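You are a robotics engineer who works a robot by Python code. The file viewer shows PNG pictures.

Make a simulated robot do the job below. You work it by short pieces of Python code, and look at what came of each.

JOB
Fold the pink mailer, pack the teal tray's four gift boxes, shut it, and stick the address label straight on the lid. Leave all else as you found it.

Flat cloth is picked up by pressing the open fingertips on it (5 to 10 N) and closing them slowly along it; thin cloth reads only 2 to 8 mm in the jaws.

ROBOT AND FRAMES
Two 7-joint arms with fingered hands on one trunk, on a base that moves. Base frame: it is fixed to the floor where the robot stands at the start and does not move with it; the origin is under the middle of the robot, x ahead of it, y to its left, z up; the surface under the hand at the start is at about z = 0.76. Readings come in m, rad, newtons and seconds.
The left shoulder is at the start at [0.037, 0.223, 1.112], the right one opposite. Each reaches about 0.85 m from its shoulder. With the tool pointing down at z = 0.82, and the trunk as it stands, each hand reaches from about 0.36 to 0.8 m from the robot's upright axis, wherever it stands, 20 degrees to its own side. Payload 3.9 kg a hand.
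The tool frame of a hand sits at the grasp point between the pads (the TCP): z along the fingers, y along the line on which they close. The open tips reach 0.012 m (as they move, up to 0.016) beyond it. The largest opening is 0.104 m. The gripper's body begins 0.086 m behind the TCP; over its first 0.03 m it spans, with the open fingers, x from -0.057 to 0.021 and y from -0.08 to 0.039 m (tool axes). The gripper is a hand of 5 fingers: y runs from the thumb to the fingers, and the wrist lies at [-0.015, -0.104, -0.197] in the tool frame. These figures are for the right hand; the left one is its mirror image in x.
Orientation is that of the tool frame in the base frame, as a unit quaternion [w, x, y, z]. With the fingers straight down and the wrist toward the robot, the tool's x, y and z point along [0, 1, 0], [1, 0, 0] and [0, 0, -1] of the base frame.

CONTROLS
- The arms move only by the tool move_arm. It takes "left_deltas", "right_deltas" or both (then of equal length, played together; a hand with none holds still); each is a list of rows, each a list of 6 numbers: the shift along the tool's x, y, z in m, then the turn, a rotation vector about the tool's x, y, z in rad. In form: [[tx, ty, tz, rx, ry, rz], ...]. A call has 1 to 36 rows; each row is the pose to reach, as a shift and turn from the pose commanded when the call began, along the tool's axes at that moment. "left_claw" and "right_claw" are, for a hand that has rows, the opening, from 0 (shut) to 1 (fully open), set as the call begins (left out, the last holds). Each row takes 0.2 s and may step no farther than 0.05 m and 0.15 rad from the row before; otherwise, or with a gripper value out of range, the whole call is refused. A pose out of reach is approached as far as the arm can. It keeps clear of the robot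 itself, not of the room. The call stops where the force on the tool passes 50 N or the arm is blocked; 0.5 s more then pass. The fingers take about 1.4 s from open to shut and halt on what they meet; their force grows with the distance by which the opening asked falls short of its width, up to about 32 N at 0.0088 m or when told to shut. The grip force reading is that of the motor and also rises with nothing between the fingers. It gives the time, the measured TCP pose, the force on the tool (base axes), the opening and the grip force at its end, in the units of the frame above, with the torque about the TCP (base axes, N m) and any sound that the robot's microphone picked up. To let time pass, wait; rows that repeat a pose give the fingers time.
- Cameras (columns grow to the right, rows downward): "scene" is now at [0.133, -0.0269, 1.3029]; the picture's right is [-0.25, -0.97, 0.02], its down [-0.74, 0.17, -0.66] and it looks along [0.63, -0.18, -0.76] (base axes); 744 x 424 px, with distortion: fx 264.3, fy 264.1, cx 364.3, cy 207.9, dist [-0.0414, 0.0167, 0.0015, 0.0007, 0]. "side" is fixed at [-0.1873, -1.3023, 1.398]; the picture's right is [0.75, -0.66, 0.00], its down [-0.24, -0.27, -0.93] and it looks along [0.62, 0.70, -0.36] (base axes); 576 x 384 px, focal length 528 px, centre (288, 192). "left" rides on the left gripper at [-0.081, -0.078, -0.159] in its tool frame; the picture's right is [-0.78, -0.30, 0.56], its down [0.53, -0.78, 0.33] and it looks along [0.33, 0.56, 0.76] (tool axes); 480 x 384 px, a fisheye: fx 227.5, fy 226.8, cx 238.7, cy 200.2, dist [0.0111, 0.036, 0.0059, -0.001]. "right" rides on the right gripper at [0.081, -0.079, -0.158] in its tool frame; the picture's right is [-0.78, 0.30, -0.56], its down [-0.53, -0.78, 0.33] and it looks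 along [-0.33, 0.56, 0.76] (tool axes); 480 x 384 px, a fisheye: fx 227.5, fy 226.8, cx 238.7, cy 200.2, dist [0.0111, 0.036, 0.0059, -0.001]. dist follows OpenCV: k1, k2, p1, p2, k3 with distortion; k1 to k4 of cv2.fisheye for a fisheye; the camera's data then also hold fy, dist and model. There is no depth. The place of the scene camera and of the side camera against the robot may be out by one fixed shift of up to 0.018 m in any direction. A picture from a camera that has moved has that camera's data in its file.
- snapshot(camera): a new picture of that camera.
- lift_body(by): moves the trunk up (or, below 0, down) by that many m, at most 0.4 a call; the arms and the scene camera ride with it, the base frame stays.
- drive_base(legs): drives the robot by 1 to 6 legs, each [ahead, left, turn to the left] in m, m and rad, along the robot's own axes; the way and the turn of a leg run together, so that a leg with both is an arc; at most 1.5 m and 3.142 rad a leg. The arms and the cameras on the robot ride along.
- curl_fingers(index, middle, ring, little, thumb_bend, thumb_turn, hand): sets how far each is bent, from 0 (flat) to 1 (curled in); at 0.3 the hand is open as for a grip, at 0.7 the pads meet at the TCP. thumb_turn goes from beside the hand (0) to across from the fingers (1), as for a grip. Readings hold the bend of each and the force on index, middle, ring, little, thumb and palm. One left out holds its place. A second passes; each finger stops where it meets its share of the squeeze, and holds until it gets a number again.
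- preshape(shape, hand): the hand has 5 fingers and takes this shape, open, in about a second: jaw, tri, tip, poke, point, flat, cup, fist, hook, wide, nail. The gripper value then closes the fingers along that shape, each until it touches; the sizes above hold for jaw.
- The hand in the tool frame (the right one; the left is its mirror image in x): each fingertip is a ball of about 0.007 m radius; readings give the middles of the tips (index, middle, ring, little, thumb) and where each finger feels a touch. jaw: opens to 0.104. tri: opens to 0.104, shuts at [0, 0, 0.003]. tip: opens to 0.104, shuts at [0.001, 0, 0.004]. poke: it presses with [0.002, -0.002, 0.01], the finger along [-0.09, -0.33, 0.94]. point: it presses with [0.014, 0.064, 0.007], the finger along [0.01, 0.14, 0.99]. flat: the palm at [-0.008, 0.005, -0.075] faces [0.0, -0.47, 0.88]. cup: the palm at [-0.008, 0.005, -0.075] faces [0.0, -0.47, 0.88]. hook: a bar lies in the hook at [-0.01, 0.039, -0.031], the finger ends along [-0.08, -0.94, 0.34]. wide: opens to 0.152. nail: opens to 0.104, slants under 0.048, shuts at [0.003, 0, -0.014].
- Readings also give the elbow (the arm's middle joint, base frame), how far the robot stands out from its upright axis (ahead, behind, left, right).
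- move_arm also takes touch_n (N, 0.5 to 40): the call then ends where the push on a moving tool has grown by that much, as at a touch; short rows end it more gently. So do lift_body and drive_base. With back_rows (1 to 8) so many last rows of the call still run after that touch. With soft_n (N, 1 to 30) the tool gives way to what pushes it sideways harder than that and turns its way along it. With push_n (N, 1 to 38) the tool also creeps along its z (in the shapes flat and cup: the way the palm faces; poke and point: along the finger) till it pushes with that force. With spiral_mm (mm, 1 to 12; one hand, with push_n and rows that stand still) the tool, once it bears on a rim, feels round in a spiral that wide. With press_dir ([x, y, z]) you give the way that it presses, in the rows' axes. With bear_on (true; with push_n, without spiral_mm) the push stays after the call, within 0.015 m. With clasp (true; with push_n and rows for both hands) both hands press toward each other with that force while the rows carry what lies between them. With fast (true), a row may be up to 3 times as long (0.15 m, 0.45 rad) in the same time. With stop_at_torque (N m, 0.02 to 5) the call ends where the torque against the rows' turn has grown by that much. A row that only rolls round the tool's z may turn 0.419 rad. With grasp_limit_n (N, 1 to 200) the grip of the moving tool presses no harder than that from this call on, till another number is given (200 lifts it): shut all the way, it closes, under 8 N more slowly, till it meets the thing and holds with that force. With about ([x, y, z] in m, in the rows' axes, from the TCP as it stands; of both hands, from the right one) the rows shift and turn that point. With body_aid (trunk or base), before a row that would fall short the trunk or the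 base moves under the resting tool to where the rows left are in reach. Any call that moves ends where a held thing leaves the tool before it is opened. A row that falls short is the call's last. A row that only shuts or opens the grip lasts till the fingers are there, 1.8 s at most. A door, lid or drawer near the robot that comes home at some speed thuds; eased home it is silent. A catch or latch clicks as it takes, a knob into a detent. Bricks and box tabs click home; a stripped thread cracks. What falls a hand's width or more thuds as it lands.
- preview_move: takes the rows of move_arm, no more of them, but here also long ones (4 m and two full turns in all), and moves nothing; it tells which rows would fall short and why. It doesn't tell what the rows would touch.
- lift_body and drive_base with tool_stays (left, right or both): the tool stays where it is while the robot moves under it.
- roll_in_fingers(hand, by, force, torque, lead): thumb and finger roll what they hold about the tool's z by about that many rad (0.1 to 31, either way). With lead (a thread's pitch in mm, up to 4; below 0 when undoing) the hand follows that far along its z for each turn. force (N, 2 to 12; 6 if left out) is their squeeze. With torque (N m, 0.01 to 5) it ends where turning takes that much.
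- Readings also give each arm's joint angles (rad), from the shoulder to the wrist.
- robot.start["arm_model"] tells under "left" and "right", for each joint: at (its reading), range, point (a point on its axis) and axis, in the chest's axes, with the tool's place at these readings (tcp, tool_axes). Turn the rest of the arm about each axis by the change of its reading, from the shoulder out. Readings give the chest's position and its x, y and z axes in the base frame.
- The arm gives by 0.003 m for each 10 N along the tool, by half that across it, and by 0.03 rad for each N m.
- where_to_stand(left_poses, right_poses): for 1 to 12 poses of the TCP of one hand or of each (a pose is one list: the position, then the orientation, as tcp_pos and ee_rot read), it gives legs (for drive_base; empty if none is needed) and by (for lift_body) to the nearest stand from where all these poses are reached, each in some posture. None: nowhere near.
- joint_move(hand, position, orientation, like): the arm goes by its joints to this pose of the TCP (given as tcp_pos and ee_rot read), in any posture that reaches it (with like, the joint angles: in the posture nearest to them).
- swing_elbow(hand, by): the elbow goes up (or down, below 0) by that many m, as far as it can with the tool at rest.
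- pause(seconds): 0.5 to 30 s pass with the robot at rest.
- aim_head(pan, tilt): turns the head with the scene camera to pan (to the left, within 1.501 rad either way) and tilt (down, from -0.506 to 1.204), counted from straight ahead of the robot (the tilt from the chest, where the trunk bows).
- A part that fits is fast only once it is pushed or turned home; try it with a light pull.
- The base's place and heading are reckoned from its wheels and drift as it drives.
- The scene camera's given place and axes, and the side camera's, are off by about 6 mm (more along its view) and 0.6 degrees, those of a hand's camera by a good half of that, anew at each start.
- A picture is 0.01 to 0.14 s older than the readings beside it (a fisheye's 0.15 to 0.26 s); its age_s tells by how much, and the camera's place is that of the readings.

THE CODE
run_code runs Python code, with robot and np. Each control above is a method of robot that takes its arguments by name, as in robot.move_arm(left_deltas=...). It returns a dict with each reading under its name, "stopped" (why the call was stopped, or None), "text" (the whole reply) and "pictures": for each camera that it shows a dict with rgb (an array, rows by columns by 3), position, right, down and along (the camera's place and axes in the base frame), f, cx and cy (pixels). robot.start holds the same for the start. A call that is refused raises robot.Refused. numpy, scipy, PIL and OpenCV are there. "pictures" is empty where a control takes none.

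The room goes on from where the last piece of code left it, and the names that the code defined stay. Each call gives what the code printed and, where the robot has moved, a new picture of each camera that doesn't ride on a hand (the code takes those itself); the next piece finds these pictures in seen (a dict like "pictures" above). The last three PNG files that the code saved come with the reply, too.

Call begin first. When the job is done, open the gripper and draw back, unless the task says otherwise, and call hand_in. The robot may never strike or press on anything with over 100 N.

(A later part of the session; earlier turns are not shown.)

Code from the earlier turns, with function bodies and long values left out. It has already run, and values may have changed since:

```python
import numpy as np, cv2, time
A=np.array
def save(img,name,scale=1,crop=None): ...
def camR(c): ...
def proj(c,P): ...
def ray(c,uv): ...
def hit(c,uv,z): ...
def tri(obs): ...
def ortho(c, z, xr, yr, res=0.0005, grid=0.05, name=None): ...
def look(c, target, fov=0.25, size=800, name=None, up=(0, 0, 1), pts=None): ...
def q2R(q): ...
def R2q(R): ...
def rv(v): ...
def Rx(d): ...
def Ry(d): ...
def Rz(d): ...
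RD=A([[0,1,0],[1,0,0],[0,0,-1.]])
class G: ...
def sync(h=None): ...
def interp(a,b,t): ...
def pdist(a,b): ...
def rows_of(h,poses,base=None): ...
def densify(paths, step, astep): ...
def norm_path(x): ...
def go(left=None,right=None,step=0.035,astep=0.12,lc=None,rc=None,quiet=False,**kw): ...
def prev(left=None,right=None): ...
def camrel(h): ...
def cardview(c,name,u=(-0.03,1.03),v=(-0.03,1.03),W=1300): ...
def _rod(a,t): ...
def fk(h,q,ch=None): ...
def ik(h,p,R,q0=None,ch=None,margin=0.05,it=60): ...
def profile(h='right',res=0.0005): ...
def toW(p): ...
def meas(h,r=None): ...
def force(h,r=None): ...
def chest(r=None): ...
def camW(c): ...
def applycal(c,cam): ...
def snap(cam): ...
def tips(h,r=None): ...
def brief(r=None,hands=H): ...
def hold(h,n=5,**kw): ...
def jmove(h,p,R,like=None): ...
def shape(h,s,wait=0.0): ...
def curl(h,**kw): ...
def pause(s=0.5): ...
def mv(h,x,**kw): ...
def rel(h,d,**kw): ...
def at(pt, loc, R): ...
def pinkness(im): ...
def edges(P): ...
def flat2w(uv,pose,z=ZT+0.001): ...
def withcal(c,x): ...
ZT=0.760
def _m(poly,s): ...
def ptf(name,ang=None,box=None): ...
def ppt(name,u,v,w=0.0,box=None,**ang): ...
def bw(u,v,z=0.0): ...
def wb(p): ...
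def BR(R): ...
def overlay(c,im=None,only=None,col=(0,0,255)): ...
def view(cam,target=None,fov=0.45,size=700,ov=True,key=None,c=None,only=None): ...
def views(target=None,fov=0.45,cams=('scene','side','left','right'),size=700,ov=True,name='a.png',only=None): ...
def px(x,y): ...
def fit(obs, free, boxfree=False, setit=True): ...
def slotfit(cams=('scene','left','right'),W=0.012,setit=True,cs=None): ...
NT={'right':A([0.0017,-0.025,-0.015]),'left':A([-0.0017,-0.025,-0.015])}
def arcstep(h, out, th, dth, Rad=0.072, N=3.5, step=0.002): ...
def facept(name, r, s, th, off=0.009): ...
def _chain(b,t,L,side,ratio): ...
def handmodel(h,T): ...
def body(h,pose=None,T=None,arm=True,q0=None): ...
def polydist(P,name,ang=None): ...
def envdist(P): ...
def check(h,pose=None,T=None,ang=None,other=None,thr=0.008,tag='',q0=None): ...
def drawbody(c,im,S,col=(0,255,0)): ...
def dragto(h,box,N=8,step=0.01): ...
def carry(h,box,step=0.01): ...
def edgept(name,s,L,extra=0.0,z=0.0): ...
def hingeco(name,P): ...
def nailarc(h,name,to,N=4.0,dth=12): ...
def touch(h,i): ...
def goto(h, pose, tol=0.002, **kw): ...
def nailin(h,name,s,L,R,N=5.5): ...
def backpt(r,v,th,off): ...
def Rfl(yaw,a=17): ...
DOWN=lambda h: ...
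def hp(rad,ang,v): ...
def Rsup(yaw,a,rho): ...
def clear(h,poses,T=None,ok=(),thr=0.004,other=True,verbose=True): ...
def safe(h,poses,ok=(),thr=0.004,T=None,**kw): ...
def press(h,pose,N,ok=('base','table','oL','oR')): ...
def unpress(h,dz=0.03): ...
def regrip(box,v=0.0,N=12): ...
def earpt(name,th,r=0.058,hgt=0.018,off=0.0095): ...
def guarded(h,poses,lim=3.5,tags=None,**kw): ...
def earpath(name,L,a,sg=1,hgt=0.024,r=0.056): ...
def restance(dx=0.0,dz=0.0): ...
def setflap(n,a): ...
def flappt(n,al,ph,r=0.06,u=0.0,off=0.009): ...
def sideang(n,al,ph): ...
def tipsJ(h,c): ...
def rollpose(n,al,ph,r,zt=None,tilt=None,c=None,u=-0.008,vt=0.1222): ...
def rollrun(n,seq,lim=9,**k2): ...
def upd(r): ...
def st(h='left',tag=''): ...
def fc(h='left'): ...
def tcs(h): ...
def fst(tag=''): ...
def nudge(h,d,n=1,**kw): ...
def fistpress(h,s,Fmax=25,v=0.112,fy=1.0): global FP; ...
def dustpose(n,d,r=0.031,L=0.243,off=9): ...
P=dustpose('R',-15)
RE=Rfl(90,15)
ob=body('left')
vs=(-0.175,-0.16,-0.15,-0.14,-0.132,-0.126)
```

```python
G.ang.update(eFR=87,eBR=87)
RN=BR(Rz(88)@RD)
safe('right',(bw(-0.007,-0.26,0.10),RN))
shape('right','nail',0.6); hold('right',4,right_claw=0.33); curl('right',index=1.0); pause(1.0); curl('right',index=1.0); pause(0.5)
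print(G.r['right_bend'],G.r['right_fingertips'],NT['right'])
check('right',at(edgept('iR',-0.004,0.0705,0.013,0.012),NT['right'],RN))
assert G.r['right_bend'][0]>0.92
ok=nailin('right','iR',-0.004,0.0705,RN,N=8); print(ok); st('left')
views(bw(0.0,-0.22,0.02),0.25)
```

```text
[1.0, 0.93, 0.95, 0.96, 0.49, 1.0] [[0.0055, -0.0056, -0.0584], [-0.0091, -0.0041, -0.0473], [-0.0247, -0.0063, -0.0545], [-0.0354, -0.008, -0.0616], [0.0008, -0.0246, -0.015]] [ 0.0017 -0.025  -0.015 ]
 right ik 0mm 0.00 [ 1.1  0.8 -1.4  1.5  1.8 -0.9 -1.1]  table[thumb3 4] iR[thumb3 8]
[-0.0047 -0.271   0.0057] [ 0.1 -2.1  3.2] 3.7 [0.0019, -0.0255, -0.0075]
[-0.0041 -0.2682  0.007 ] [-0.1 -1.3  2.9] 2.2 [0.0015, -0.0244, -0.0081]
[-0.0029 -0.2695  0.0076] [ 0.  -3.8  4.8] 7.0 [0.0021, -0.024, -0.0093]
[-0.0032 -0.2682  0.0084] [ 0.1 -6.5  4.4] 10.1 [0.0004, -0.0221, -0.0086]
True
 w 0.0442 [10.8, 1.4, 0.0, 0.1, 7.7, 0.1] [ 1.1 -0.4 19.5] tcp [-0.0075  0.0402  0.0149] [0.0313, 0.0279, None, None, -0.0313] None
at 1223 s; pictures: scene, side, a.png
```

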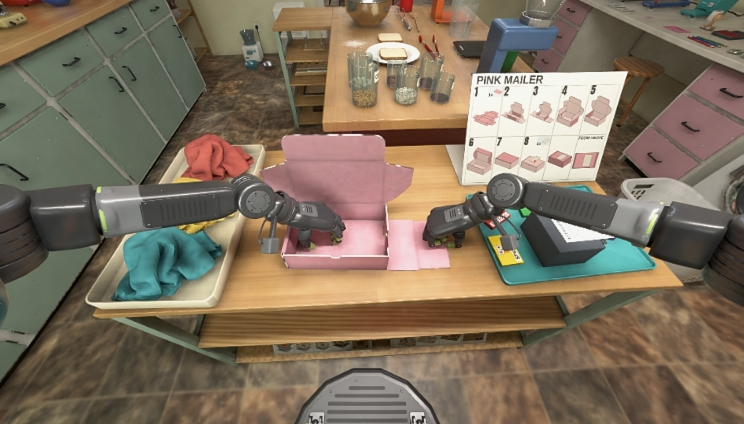

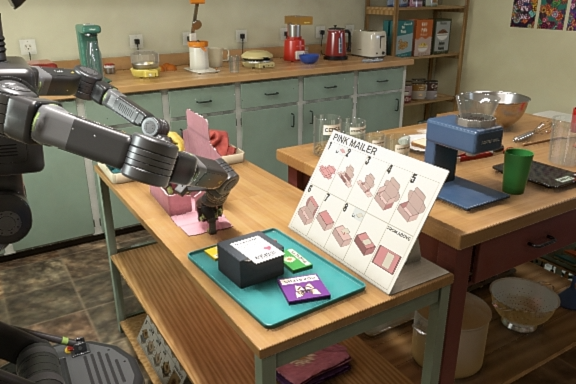

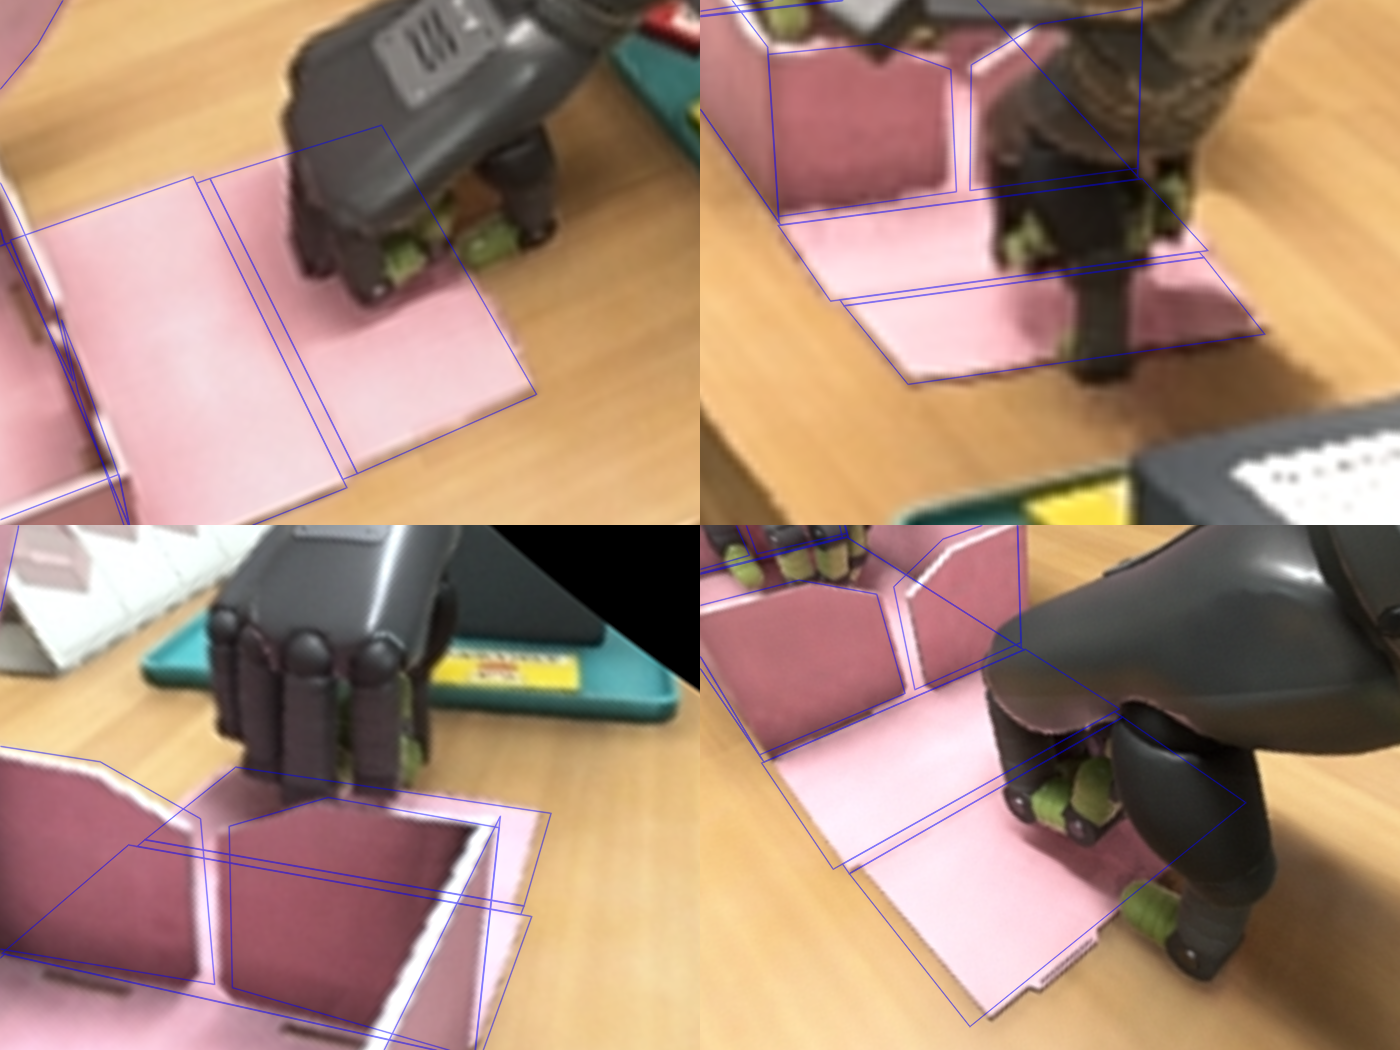

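```python
ok=nailarc('right','iR',68,N=7); print(ok, wb(tips('right')[4]))
if ok: setflap('R',70)
views(bw(0.0,-0.2,0.03),0.3)
```

```text
8 0.0769 [ 0.3 -6.2  0.8] [0.1, 0.0, 0.1, 0.1, 7.7, 0.1] [0.0043, -0.0216, -0.0082]
21 0.0778 [ 0.3 -7.   0.8] [0.1, 0.0, 0.0, 0.0, 8.1, 0.0] [0.0034, -0.0224, -0.0083]
35 0.0781 [ 0.3 -5.2  1.3] [0.0, 0.0, 0.1, 0.0, 6.6, 0.1] [0.0032, -0.0206, -0.0088]
48 0.079 [ 1.1 -4.2  2.4] [0.0, 0.1, 0.0, 0.1, 6.9, 0.1] [0.0007, -0.021, -0.0098]
63 0.0793 [-0.7 -3.7  3.9] [0.1, 0.0, 0.0, 0.0, 6.6, 0.1] [0.0003, -0.0205, -0.0093]
69 0.0797 [-1.2 -2.6  4.8] [0.0, 0.0, 0.1, 0.0, 5.5, 0.0] [0.001, -0.0198, -0.0096]
True [-0.0028 -0.2208  0.0753]
at 1236 s; pictures: scene, side, a.png
```

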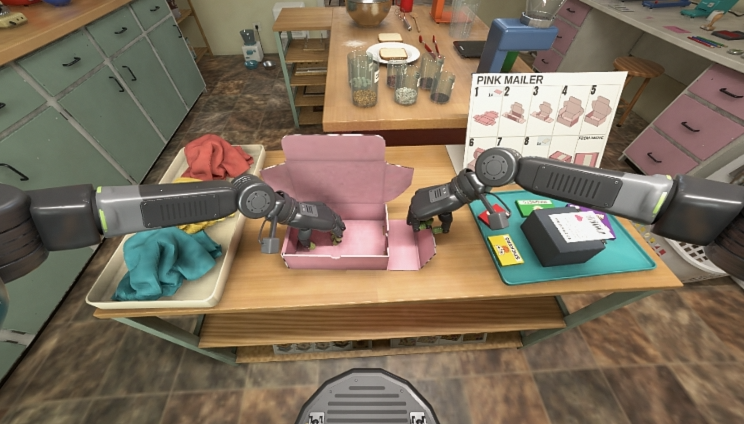

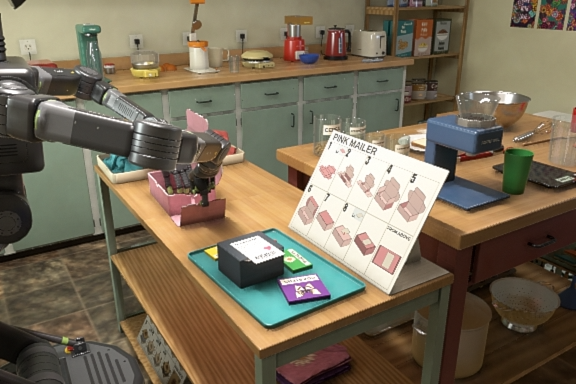

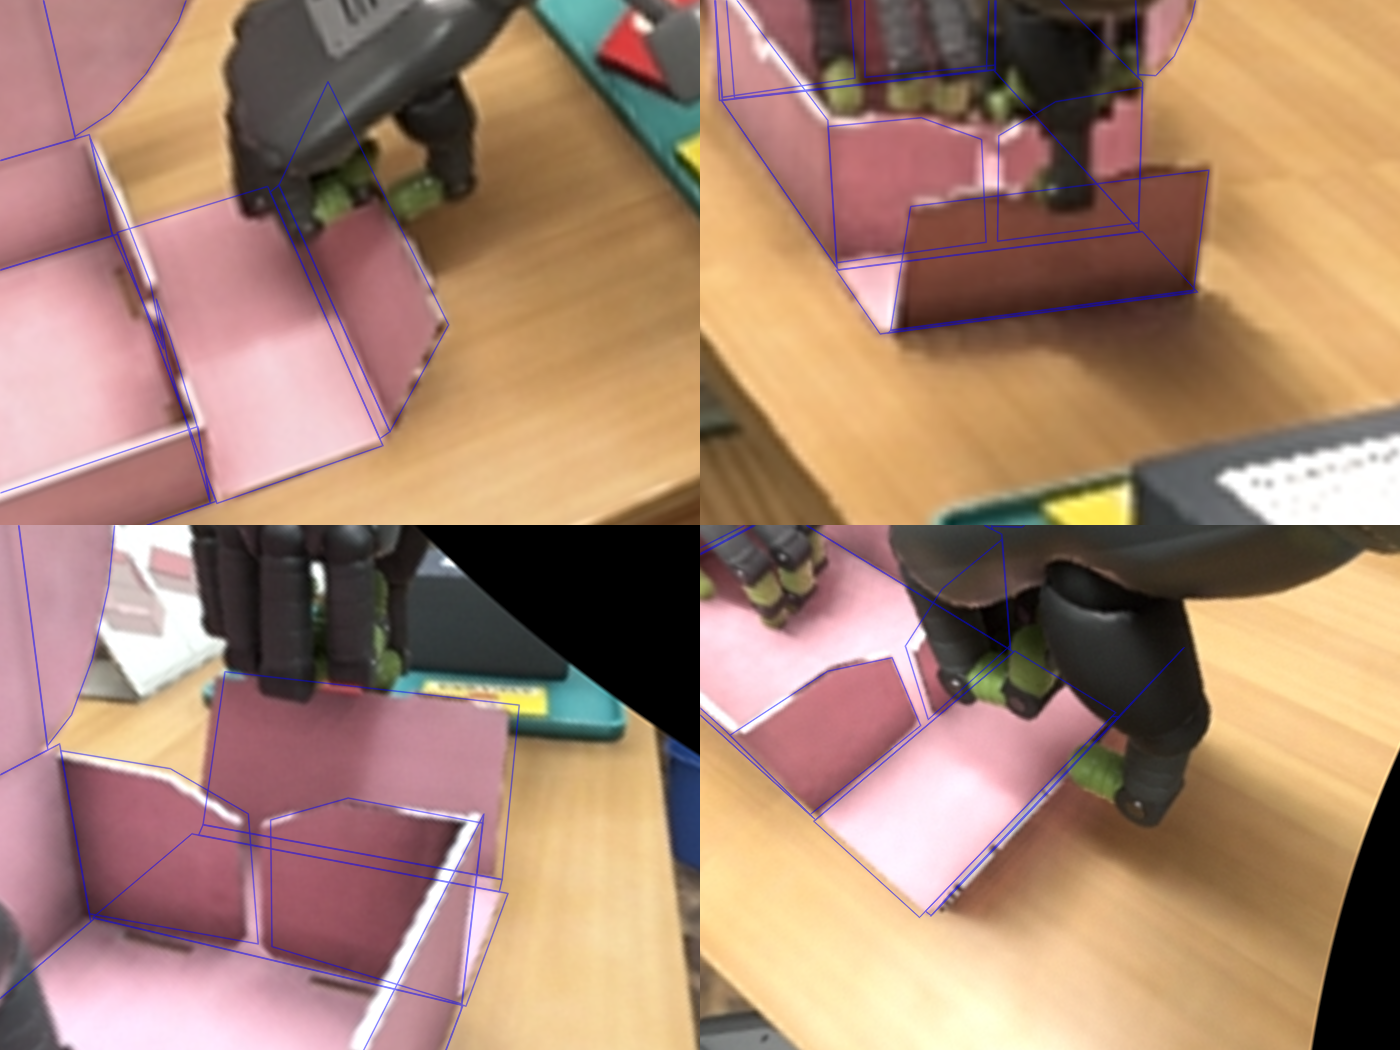

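```python
sync('right')
r=rel('right',BR(np.eye(3))@A([0,-0.03,0.004]),step=0.005,quiet=True)
setflap('R',21)
views(bw(0.0,-0.2,0.03),0.3)
```

```text
at 1237 s; pictures: scene, side, a.png
```

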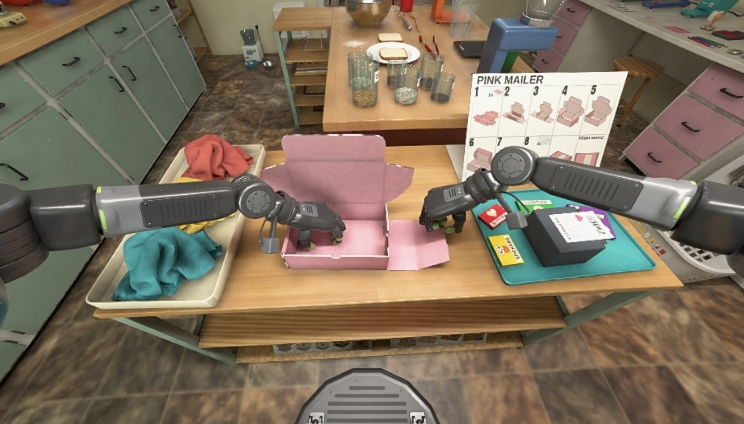

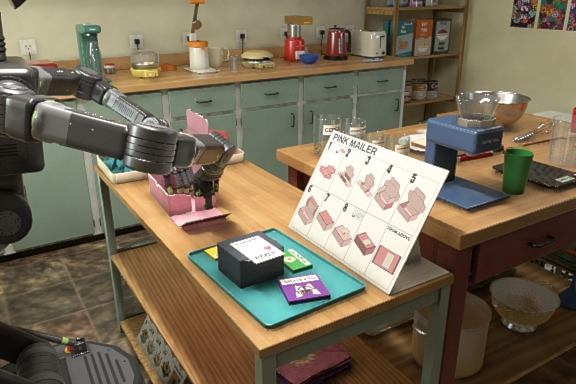

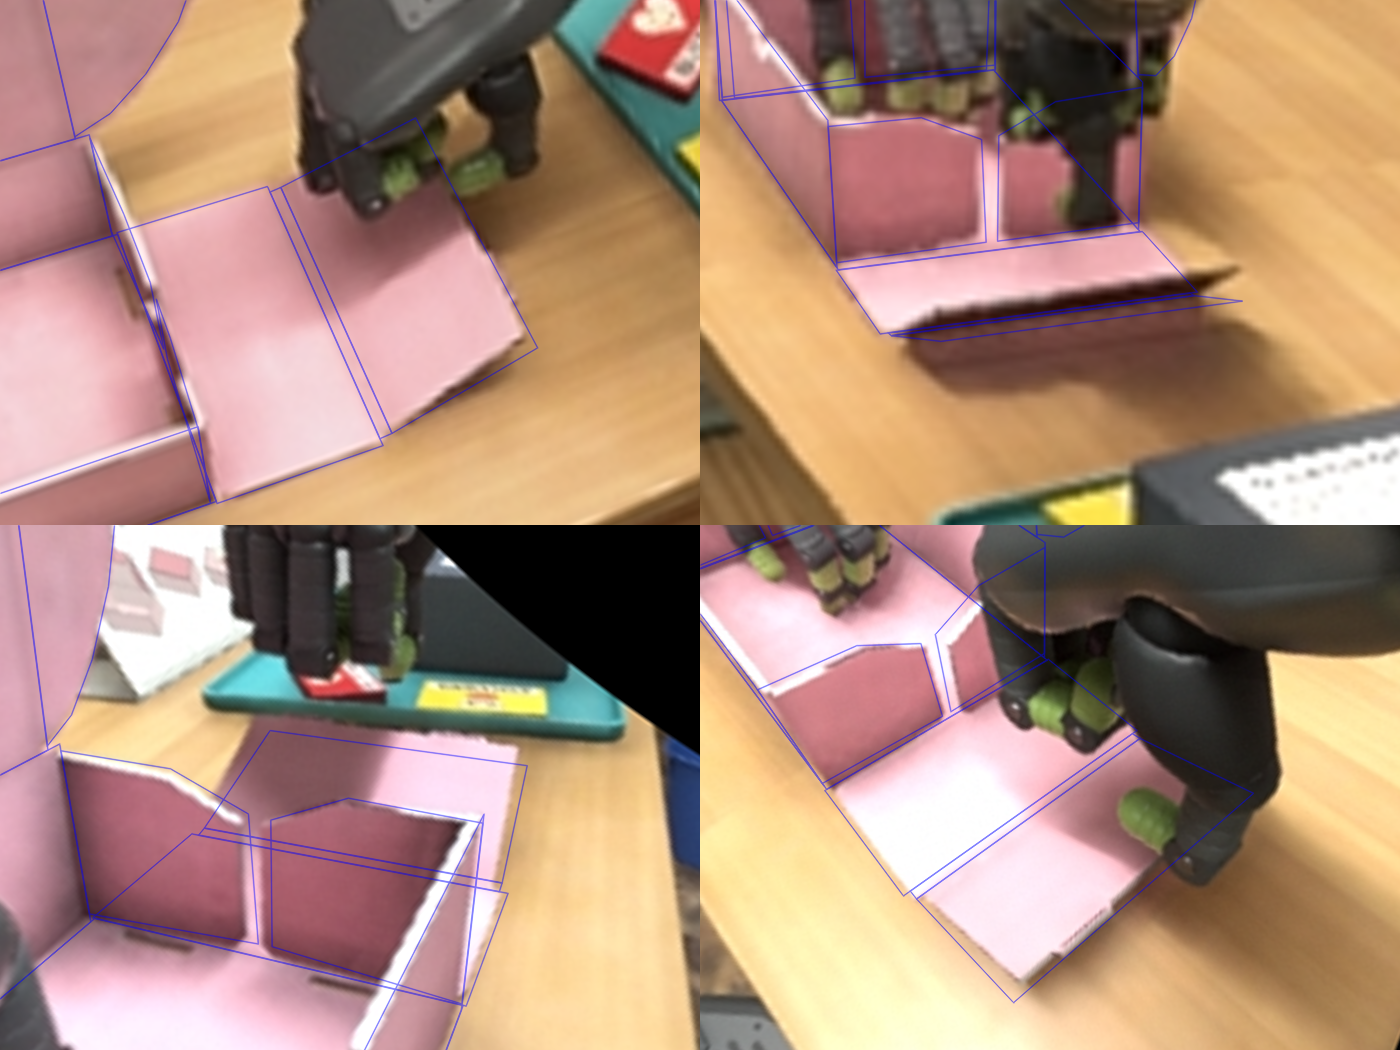

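```python
setflap('R',31)
RR=Rfl(88,14); ob=body('left')
pathR=[(0,32),(8,37),(16,42),(24,47),(35,50),(50,54)]
P0=at(bw(0,-0.272,0.075),NT['right'],RR); P1=at(bw(0,-0.272,0.0265),NT['right'],RR); P2=at(bw(0,-0.252,0.0255),NT['right'],RR)
for P in (P0,P1,P2): check('right',P,other=ob)
safe('right',P0)
ok=guarded('right',[P1,P2],lim=2)
if ok:
    ok=guarded('right',[at(flappt('R',al,ph),NT['right'],RR) for al,ph in pathR],lim=5,tags=pathR,step=0.006)
    G.ang.update(sideang('R',50,54))
views(bw(0.01,-0.13,0.07),0.3)
```

```text
right ik 0mm 0.00 [ 1.   0.9 -1.2  1.5  2.1 -1.  -1.3]  other[middle1-middle1 199]
 right ik 0mm 0.00 [ 0.9  0.9 -1.2  1.4  2.1 -1.  -1.4]  iR[middle2 4,middle3 4,ring2 8,ring3 8] other[middle1-middle1 192]
 right ik 0mm 0.00 [ 1.   0.8 -1.2  1.4  2.  -0.9 -1.3]  iR[thumb3 2] other[middle1-middle1 172]
0 [0.0, 0.0, 0.0, 0.0, 0.0, 0.0] [-0.5  0.9 -0.7] []
1 [0.1, 0.1, 0.0, 0.0, 0.0, 0.0] [-0.9 -0.1 -1.3] []
(0, 32) [0.0, 0.1, 0.0, 0.0, 0.2, 0.1] [-0.7 -1.2 -1. ] []
(8, 37) [0.1, 0.0, 0.1, 0.1, 0.6, 0.0] [ 0.3 -0.3  0.1] [[0.0014, -0.0187, -0.0185]]
(16, 42) [0.0, 0.1, 0.0, 0.1, 0.8, 0.0] [-0.5 -0.1 -1.3] [[0.0022, -0.019, -0.0169]]
(24, 47) [0.0, 0.1, 0.0, 0.0, 1.0, 0.0] [-0.4 -1.1 -1.6] [[0.0014, -0.0187, -0.0156]]
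(35, 50) [0.0, 0.0, 0.0, 0.0, 1.2, 0.1] [ 0.7 -0.5 -0.5] [[-0.0018, -0.0187, -0.0095]]
(50, 54) [0.1, 0.0, 0.0, 0.0, 1.0, 0.0] [ 1.1 -1.2  0.3] [[-0.0036, -0.0205, -0.0077]]
at 1251 s; pictures: scene, side, a.png
```

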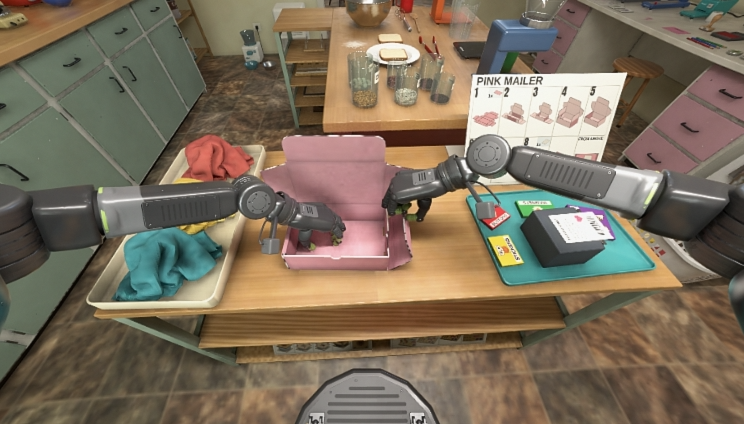

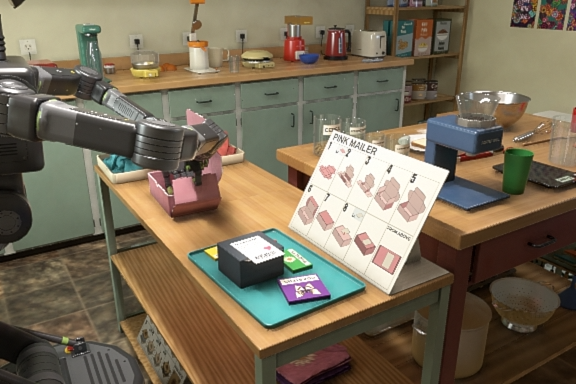

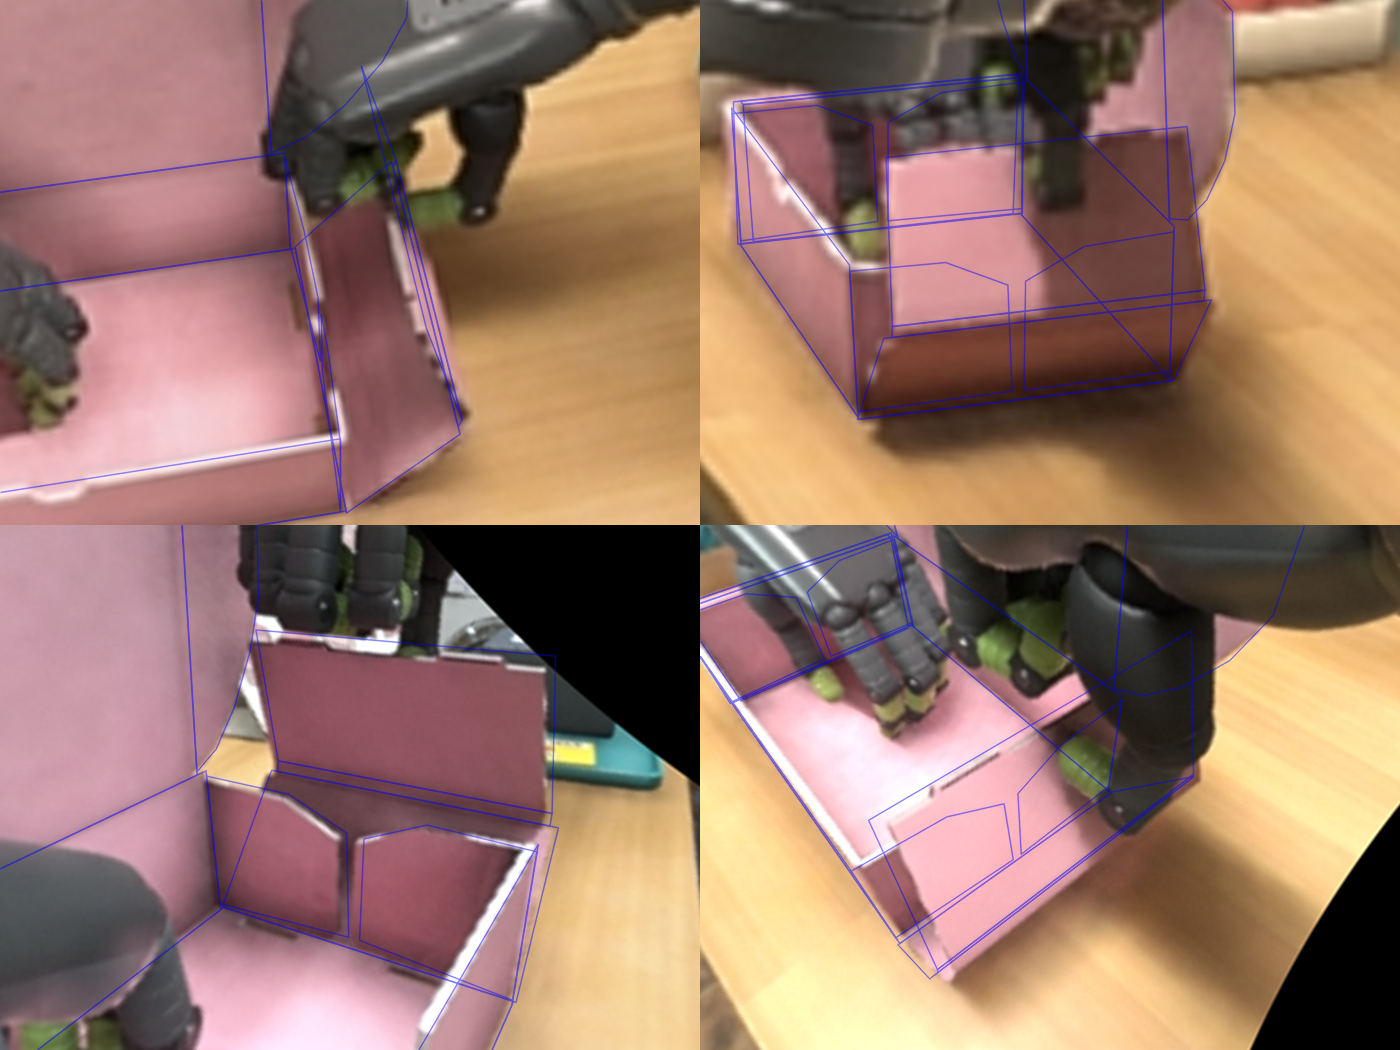

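```python
pa=[(65,58),(75,63),(83,69),(89,77)]
ob=body('left'); check('right',at(flappt('R',89,77),NT['right'],RR),ang=sideang('R',89,77),other=ob)
ok=guarded('right',[at(flappt('R',al,ph),NT['right'],RR) for al,ph in pa],lim=4,tags=pa,step=0.006)
G.ang.update(sideang('R',89,77))
views(bw(0.01,-0.1,0.07),0.3,name='b.png')
if ok:
    pa=[(80,67),(70,55),(60,48)]
    ok=guarded('right',[at(flappt('R',al,ph),NT['right'],RR) for al,ph in pa],lim=4,tags=pa,step=0.008)
    ok=guarded('right',[(G.cmd['right'][0]+A(d),G.cmd['right'][1]) for d in ([0,-0.012,0.012],[0,-0.025,0.035],[0,-0.05,0.08])],lim=3,step=0.008)
    G.ang.update(sideang('R',52,45))
views(bw(0.01,-0.13,0.07),0.3)
```

```text
right ik 0mm 0.00 [ 1.2  0.5 -1.4  1.5  1.8 -0.8 -0.8]  lid[palm 8] iR[thumb3 0] other[middle1-palm 19]
(65, 58) [0.0, 0.0, 0.1, 0.1, 0.8, 0.1] [ 0.8 -1.4  0.1] [[-0.0019, -0.0199, -0.0082]]
(75, 63) [0.1, 0.0, 0.0, 0.0, 0.9, 0.0] [-0.2 -0.  -0.1] [[-0.0021, -0.0203, -0.0086]]
(83, 69) [0.1, 0.0, 0.0, 0.0, 0.9, 0.0] [ 0.1 -1.3  2.4] [[-0.0033, -0.0207, -0.0077]]
(89, 77) [0.1, 0.0, 0.0, 0.0, 1.7, 0.0] [-1.  -0.5  1.3] [[0.0008, -0.0261, -0.0079]]
(80, 67) [0.1, 0.0, 0.0, 0.1, 0.7, 0.0] [ 0.  -0.2 -0.2] [[-0.0028, -0.0193, -0.0081]]
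(70, 55) [0.1, 0.0, 0.0, 0.0, 0.4, 0.0] [ 0.4 -0.1 -1.1] [[-0.0028, -0.0186, -0.0081]]
(60, 48) [0.0, 0.0, 0.0, 0.0, 0.1, 0.1] [-0.4 -0.6 -0.1] []
0 [0.1, 0.1, 0.0, 0.0, 0.0, 0.0] [-1.1 -0.1 -0.4] []
1 [0.0, 0.0, 0.1, 0.0, 0.1, 0.0] [-0.2 -0.1 -0.6] []
2 [0.0, 0.0, 0.1, 0.0, 0.0, 0.0] [ 0.1 -0.3  0.1] []
at 1264 s; pictures: scene, side, b.png, a.png
```

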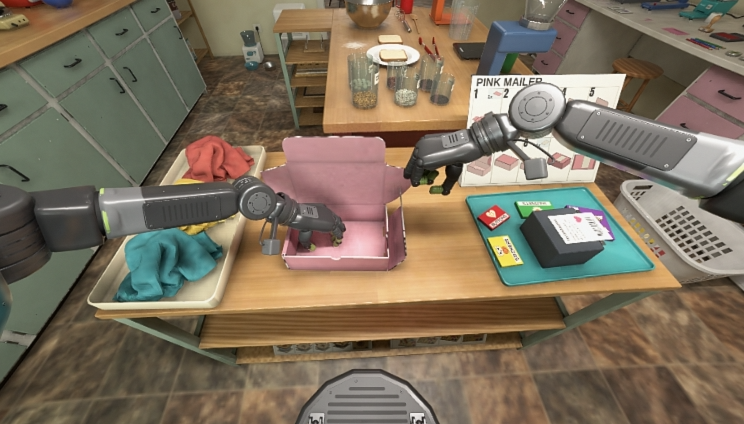

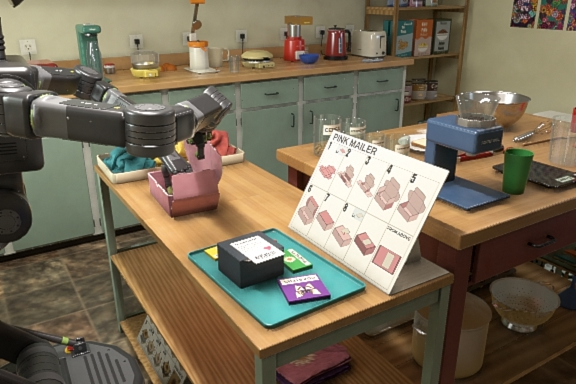

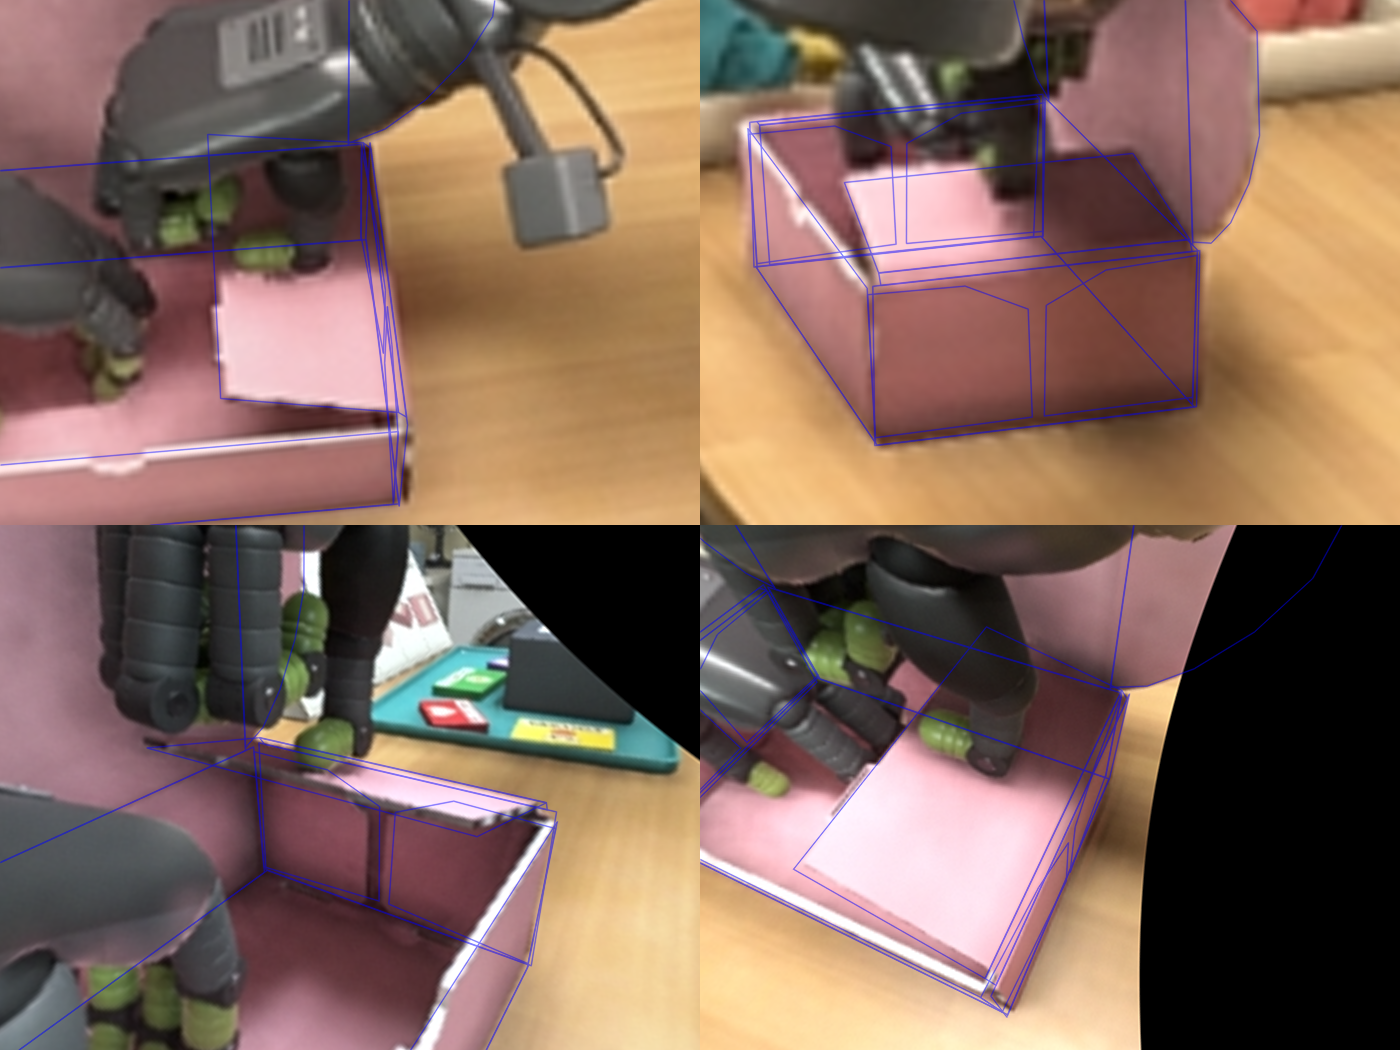

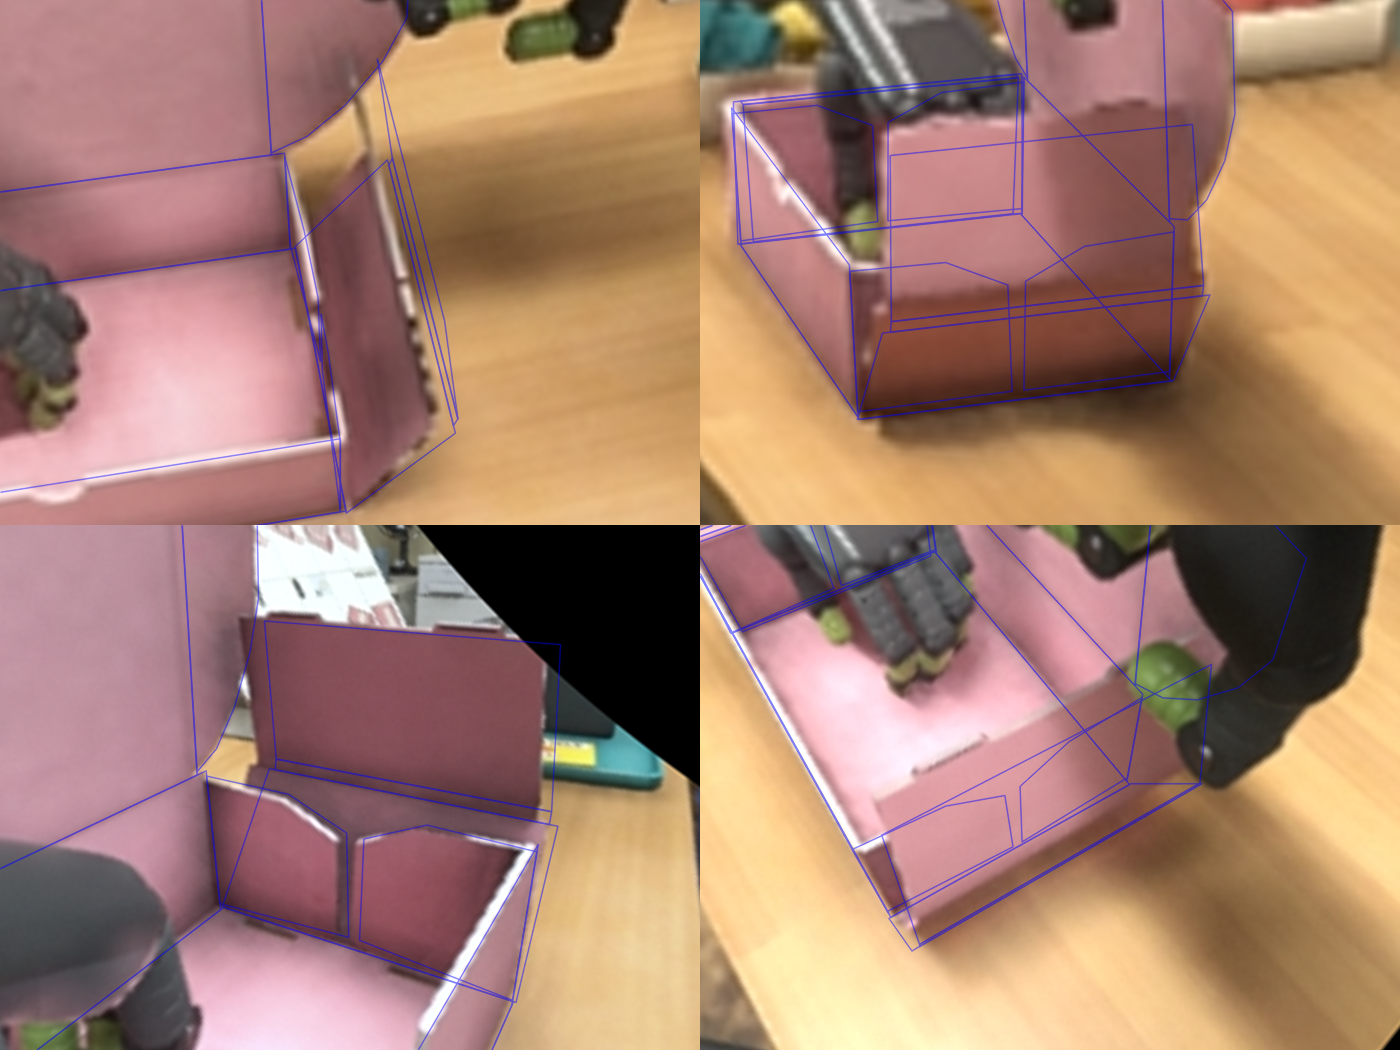

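```python
G.ang.update(sideang('R',62,42))
nudge('right',[0,-0.02,0.02],2)
shape('right','jaw',1.0); hold('right',5,right_claw=0.5,grasp_limit_n=20); pause(0.5); print(G.r['right_fingertips'])
P,_,_=rollpose('R',60,45,0.055,tilt=28,c=0.5,u=-0.012)
safe('right',[(P[0]+A([0,-0.028,0.04]),P[1]),(P[0]+A([0,-0.02,0.0]),P[1])])
s1=[(62,47,0.055),(72,58,0.055),(81,68,0.053),(87,78,0.050)]
s2=[(90,90,0.047,0.058),(90,102,0.048,0.054)]
ps=[rollpose('R',al,ph,r,tilt=25,c=0.5,u=-0.012)[0] for al,ph,r in s1]
ok=guarded('right',ps,lim=5,tags=s1,step=0.006)
if ok: ok=rollrun('R',s2,lim=8,vt=0.121,u=-0.012)
G.ang.update(eFR=90,eBR=90)
views(bw(0,-0.09,0.05),0.25)
```

```text
[[0.0064, 0.033, 0.004], [-0.0106, 0.0324, 0.0042], [-0.0279, 0.034, -0.0009], [-0.0415, 0.0359, -0.0122], [0.0001, -0.0338, 0.0023]]
(62, 47, 0.055) [0.1, 0.3, 0.1, 0.1, 0.0, 0.0] [ 0.5  0.3 -0.5] []
(72, 58, 0.055) [0.6, 0.0, 0.0, 0.1, 0.0, 0.1] [ 0.5  0.4 -0.3] [[0.0109, 0.0351, 0.0115]]
(81, 68, 0.053) [1.4, 0.0, 0.0, 0.0, 0.0, 0.0] [ 0.3 -1.6  0.7] [[0.0101, 0.0346, 0.0117]]
(87, 78, 0.05) [0.1, 2.1, 0.0, 0.1, 0.0, 0.0] [ 0.4 -0.5  1.5] [[-0.0068, 0.0309, 0.0116]]
(90, 90) c 0.46 w 0.0494 [0.0, 2.1, 0.1, 0.0, 1.0, 0.1] [ 0.1 -1.7  3.2] mid [-0.0645  0.085 ] th [-0.1244  0.0552] []
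(90, 102) c 0.46 w 0.0475 [0.2, 2.0, 0.0, 0.0, 2.7, 0.0] [-1.1 -2.3  3.5] mid [-0.0635  0.0756] th [-0.1227  0.0532] []
at 1279 s; pictures: scene, side, a.png
```

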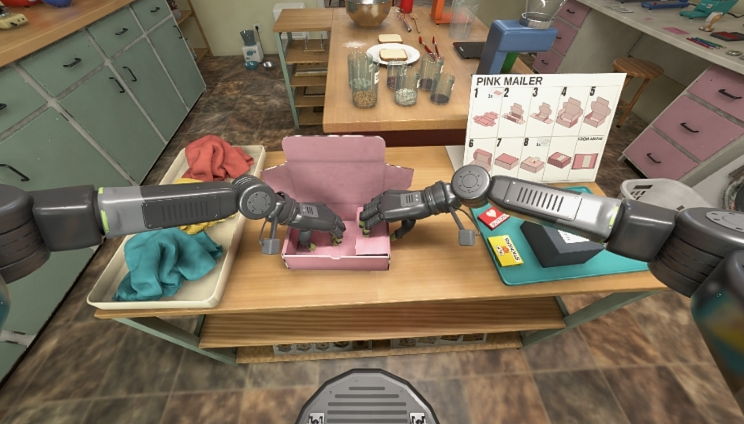

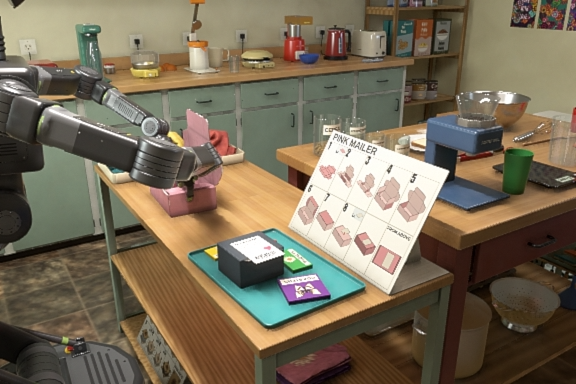

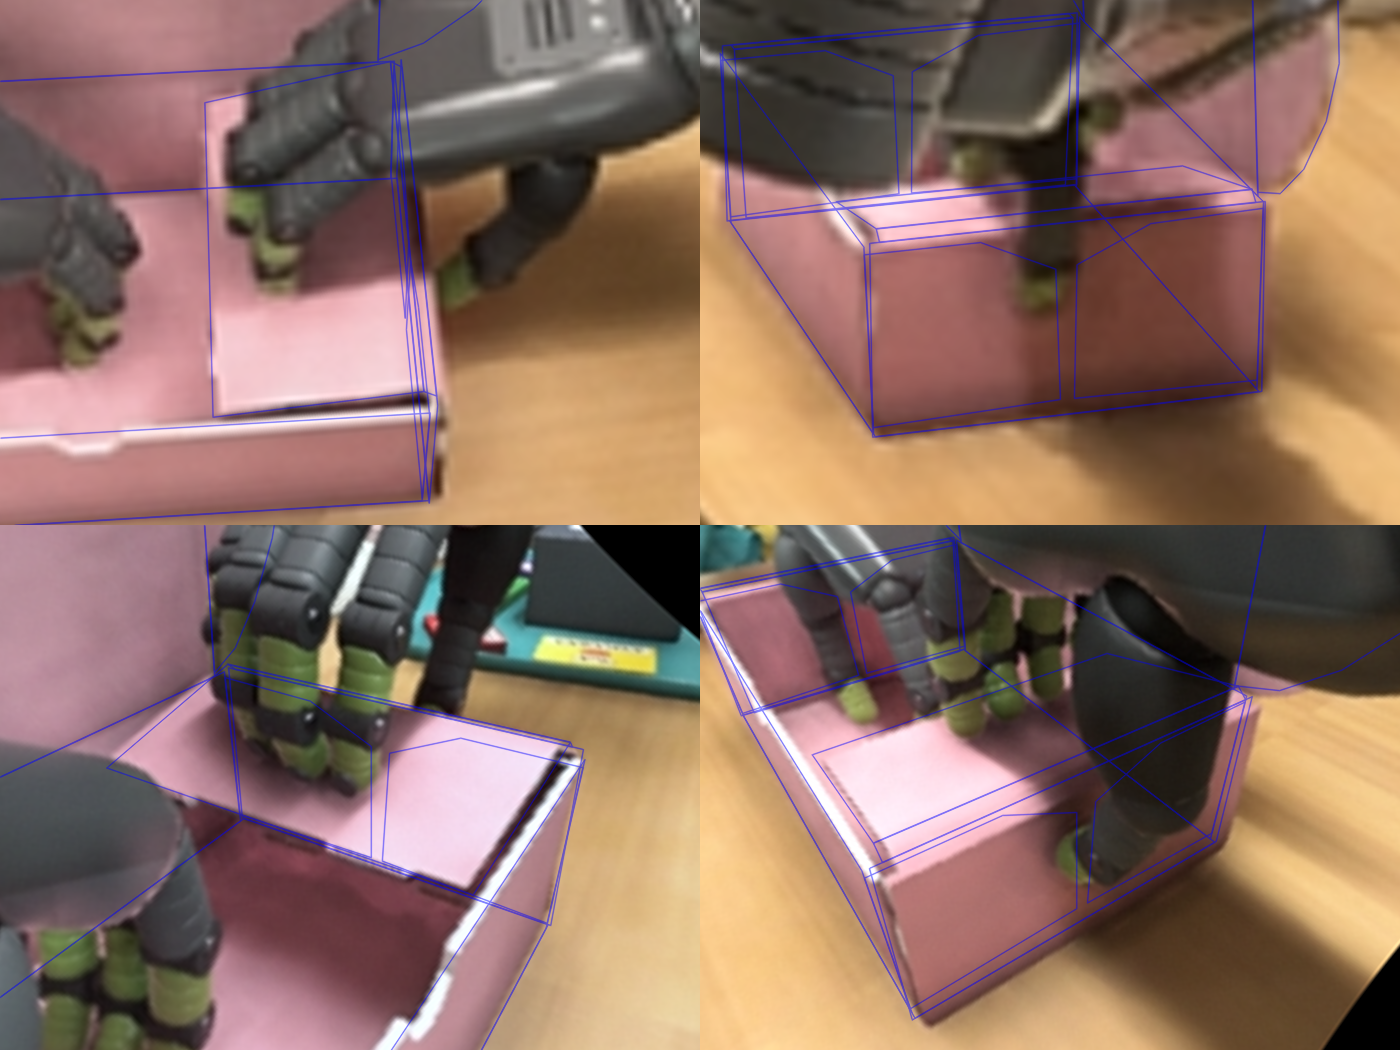

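```python
s3=[(90,114,0.050,0.048),(90,126,0.052,0.041),(90,138,0.054,0.034),(90,148,0.056,0.028),(90,157,0.057,0.023),(90,165,0.058,0.020),(90,172,0.059,0.018),(90,180,0.059,0.018)]
ok=rollrun('R',s3,lim=16,vt=0.122,u=-0.012)
r=hold('right',5,right_claw=0.0,grasp_limit_n=14); st('right','sq')
pause(2.0)
for c_ in (0.2,0.32):
    r=hold('right',4,right_claw=c_); st('right',c_)
views(bw(0,-0.09,0.03),0.22,ov=False)
```

```text
(90, 114) c 0.46 w 0.0470 [0.2, 1.8, 0.0, 0.0, 3.0, 0.1] [ 1.3 -3.5  3.7] mid [-0.0615  0.0662] th [-0.1221  0.0507] []
(90, 126) c 0.44 w 0.0465 [0.3, 1.6, 0.0, 0.0, 2.6, 0.1] [-0.  -1.8  1.9] mid [-0.0629  0.0543] th [-0.123   0.0404] []
(90, 138) c 0.39 w 0.0358 [1.7, 0.1, 0.0, 0.0, 11.1, 0.0] [ -1.5 -10.    8.9] mid [-0.0757  0.0441] th [-0.1206  0.0376] []
(90, 148) c 0.34 w 0.0336 [1.7, 0.2, 0.3, 0.0, 9.0, 0.0] [-0.4 -7.1  2.5] mid [-0.0766  0.0346] th [-0.1218  0.0298] []
(90, 157) c 0.28 w 0.0271 [3.3, 0.7, 0.4, 0.0, 10.9, 0.0] [ 0.1 -7.5  8.7] mid [-0.0844  0.0314] th [-0.1208  0.0277] []
(90, 165) c 0.22 w 0.0246 [7.6, 2.6, 2.4, 0.0, 14.4, 0.1] [-0.  -3.7  9.1] mid [-0.0858  0.0269] th [-0.1223  0.0242] []
(90, 172) c 0.15 w 0.0223 [11.1, 5.1, 2.9, 0.1, 17.3, 0.1] [-0.2 -1.4 14.3] mid [-0.0878  0.0253] th [-0.1219  0.0244] []
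LIMIT
sq w 0.0219 [9.0, 3.4, 2.8, 0.1, 13.1, 0.0] [ 0.1 -0.7 14. ] tcp [-0.0115 -0.1048  0.0278] [0.0112, 0.0124, 0.012, None, -0.0115] None
0.2 w 0.0228 [1.6, 0.8, 0.7, 0.1, 2.5, 0.1] [ 0.1 -0.5  0.3] tcp [-0.012  -0.1026  0.0296] [0.0122, 0.0121, 0.0107, None, -0.013] None
0.32 w 0.0344 [0.5, 0.5, 0.2, 0.0, 0.0, 0.0] [ 0.1  0.7 -0.4] tcp [-0.0119 -0.1025  0.0296] [0.0171, 0.0173, None, None, None] None
at 1294 s; pictures: scene, side, a.png
```

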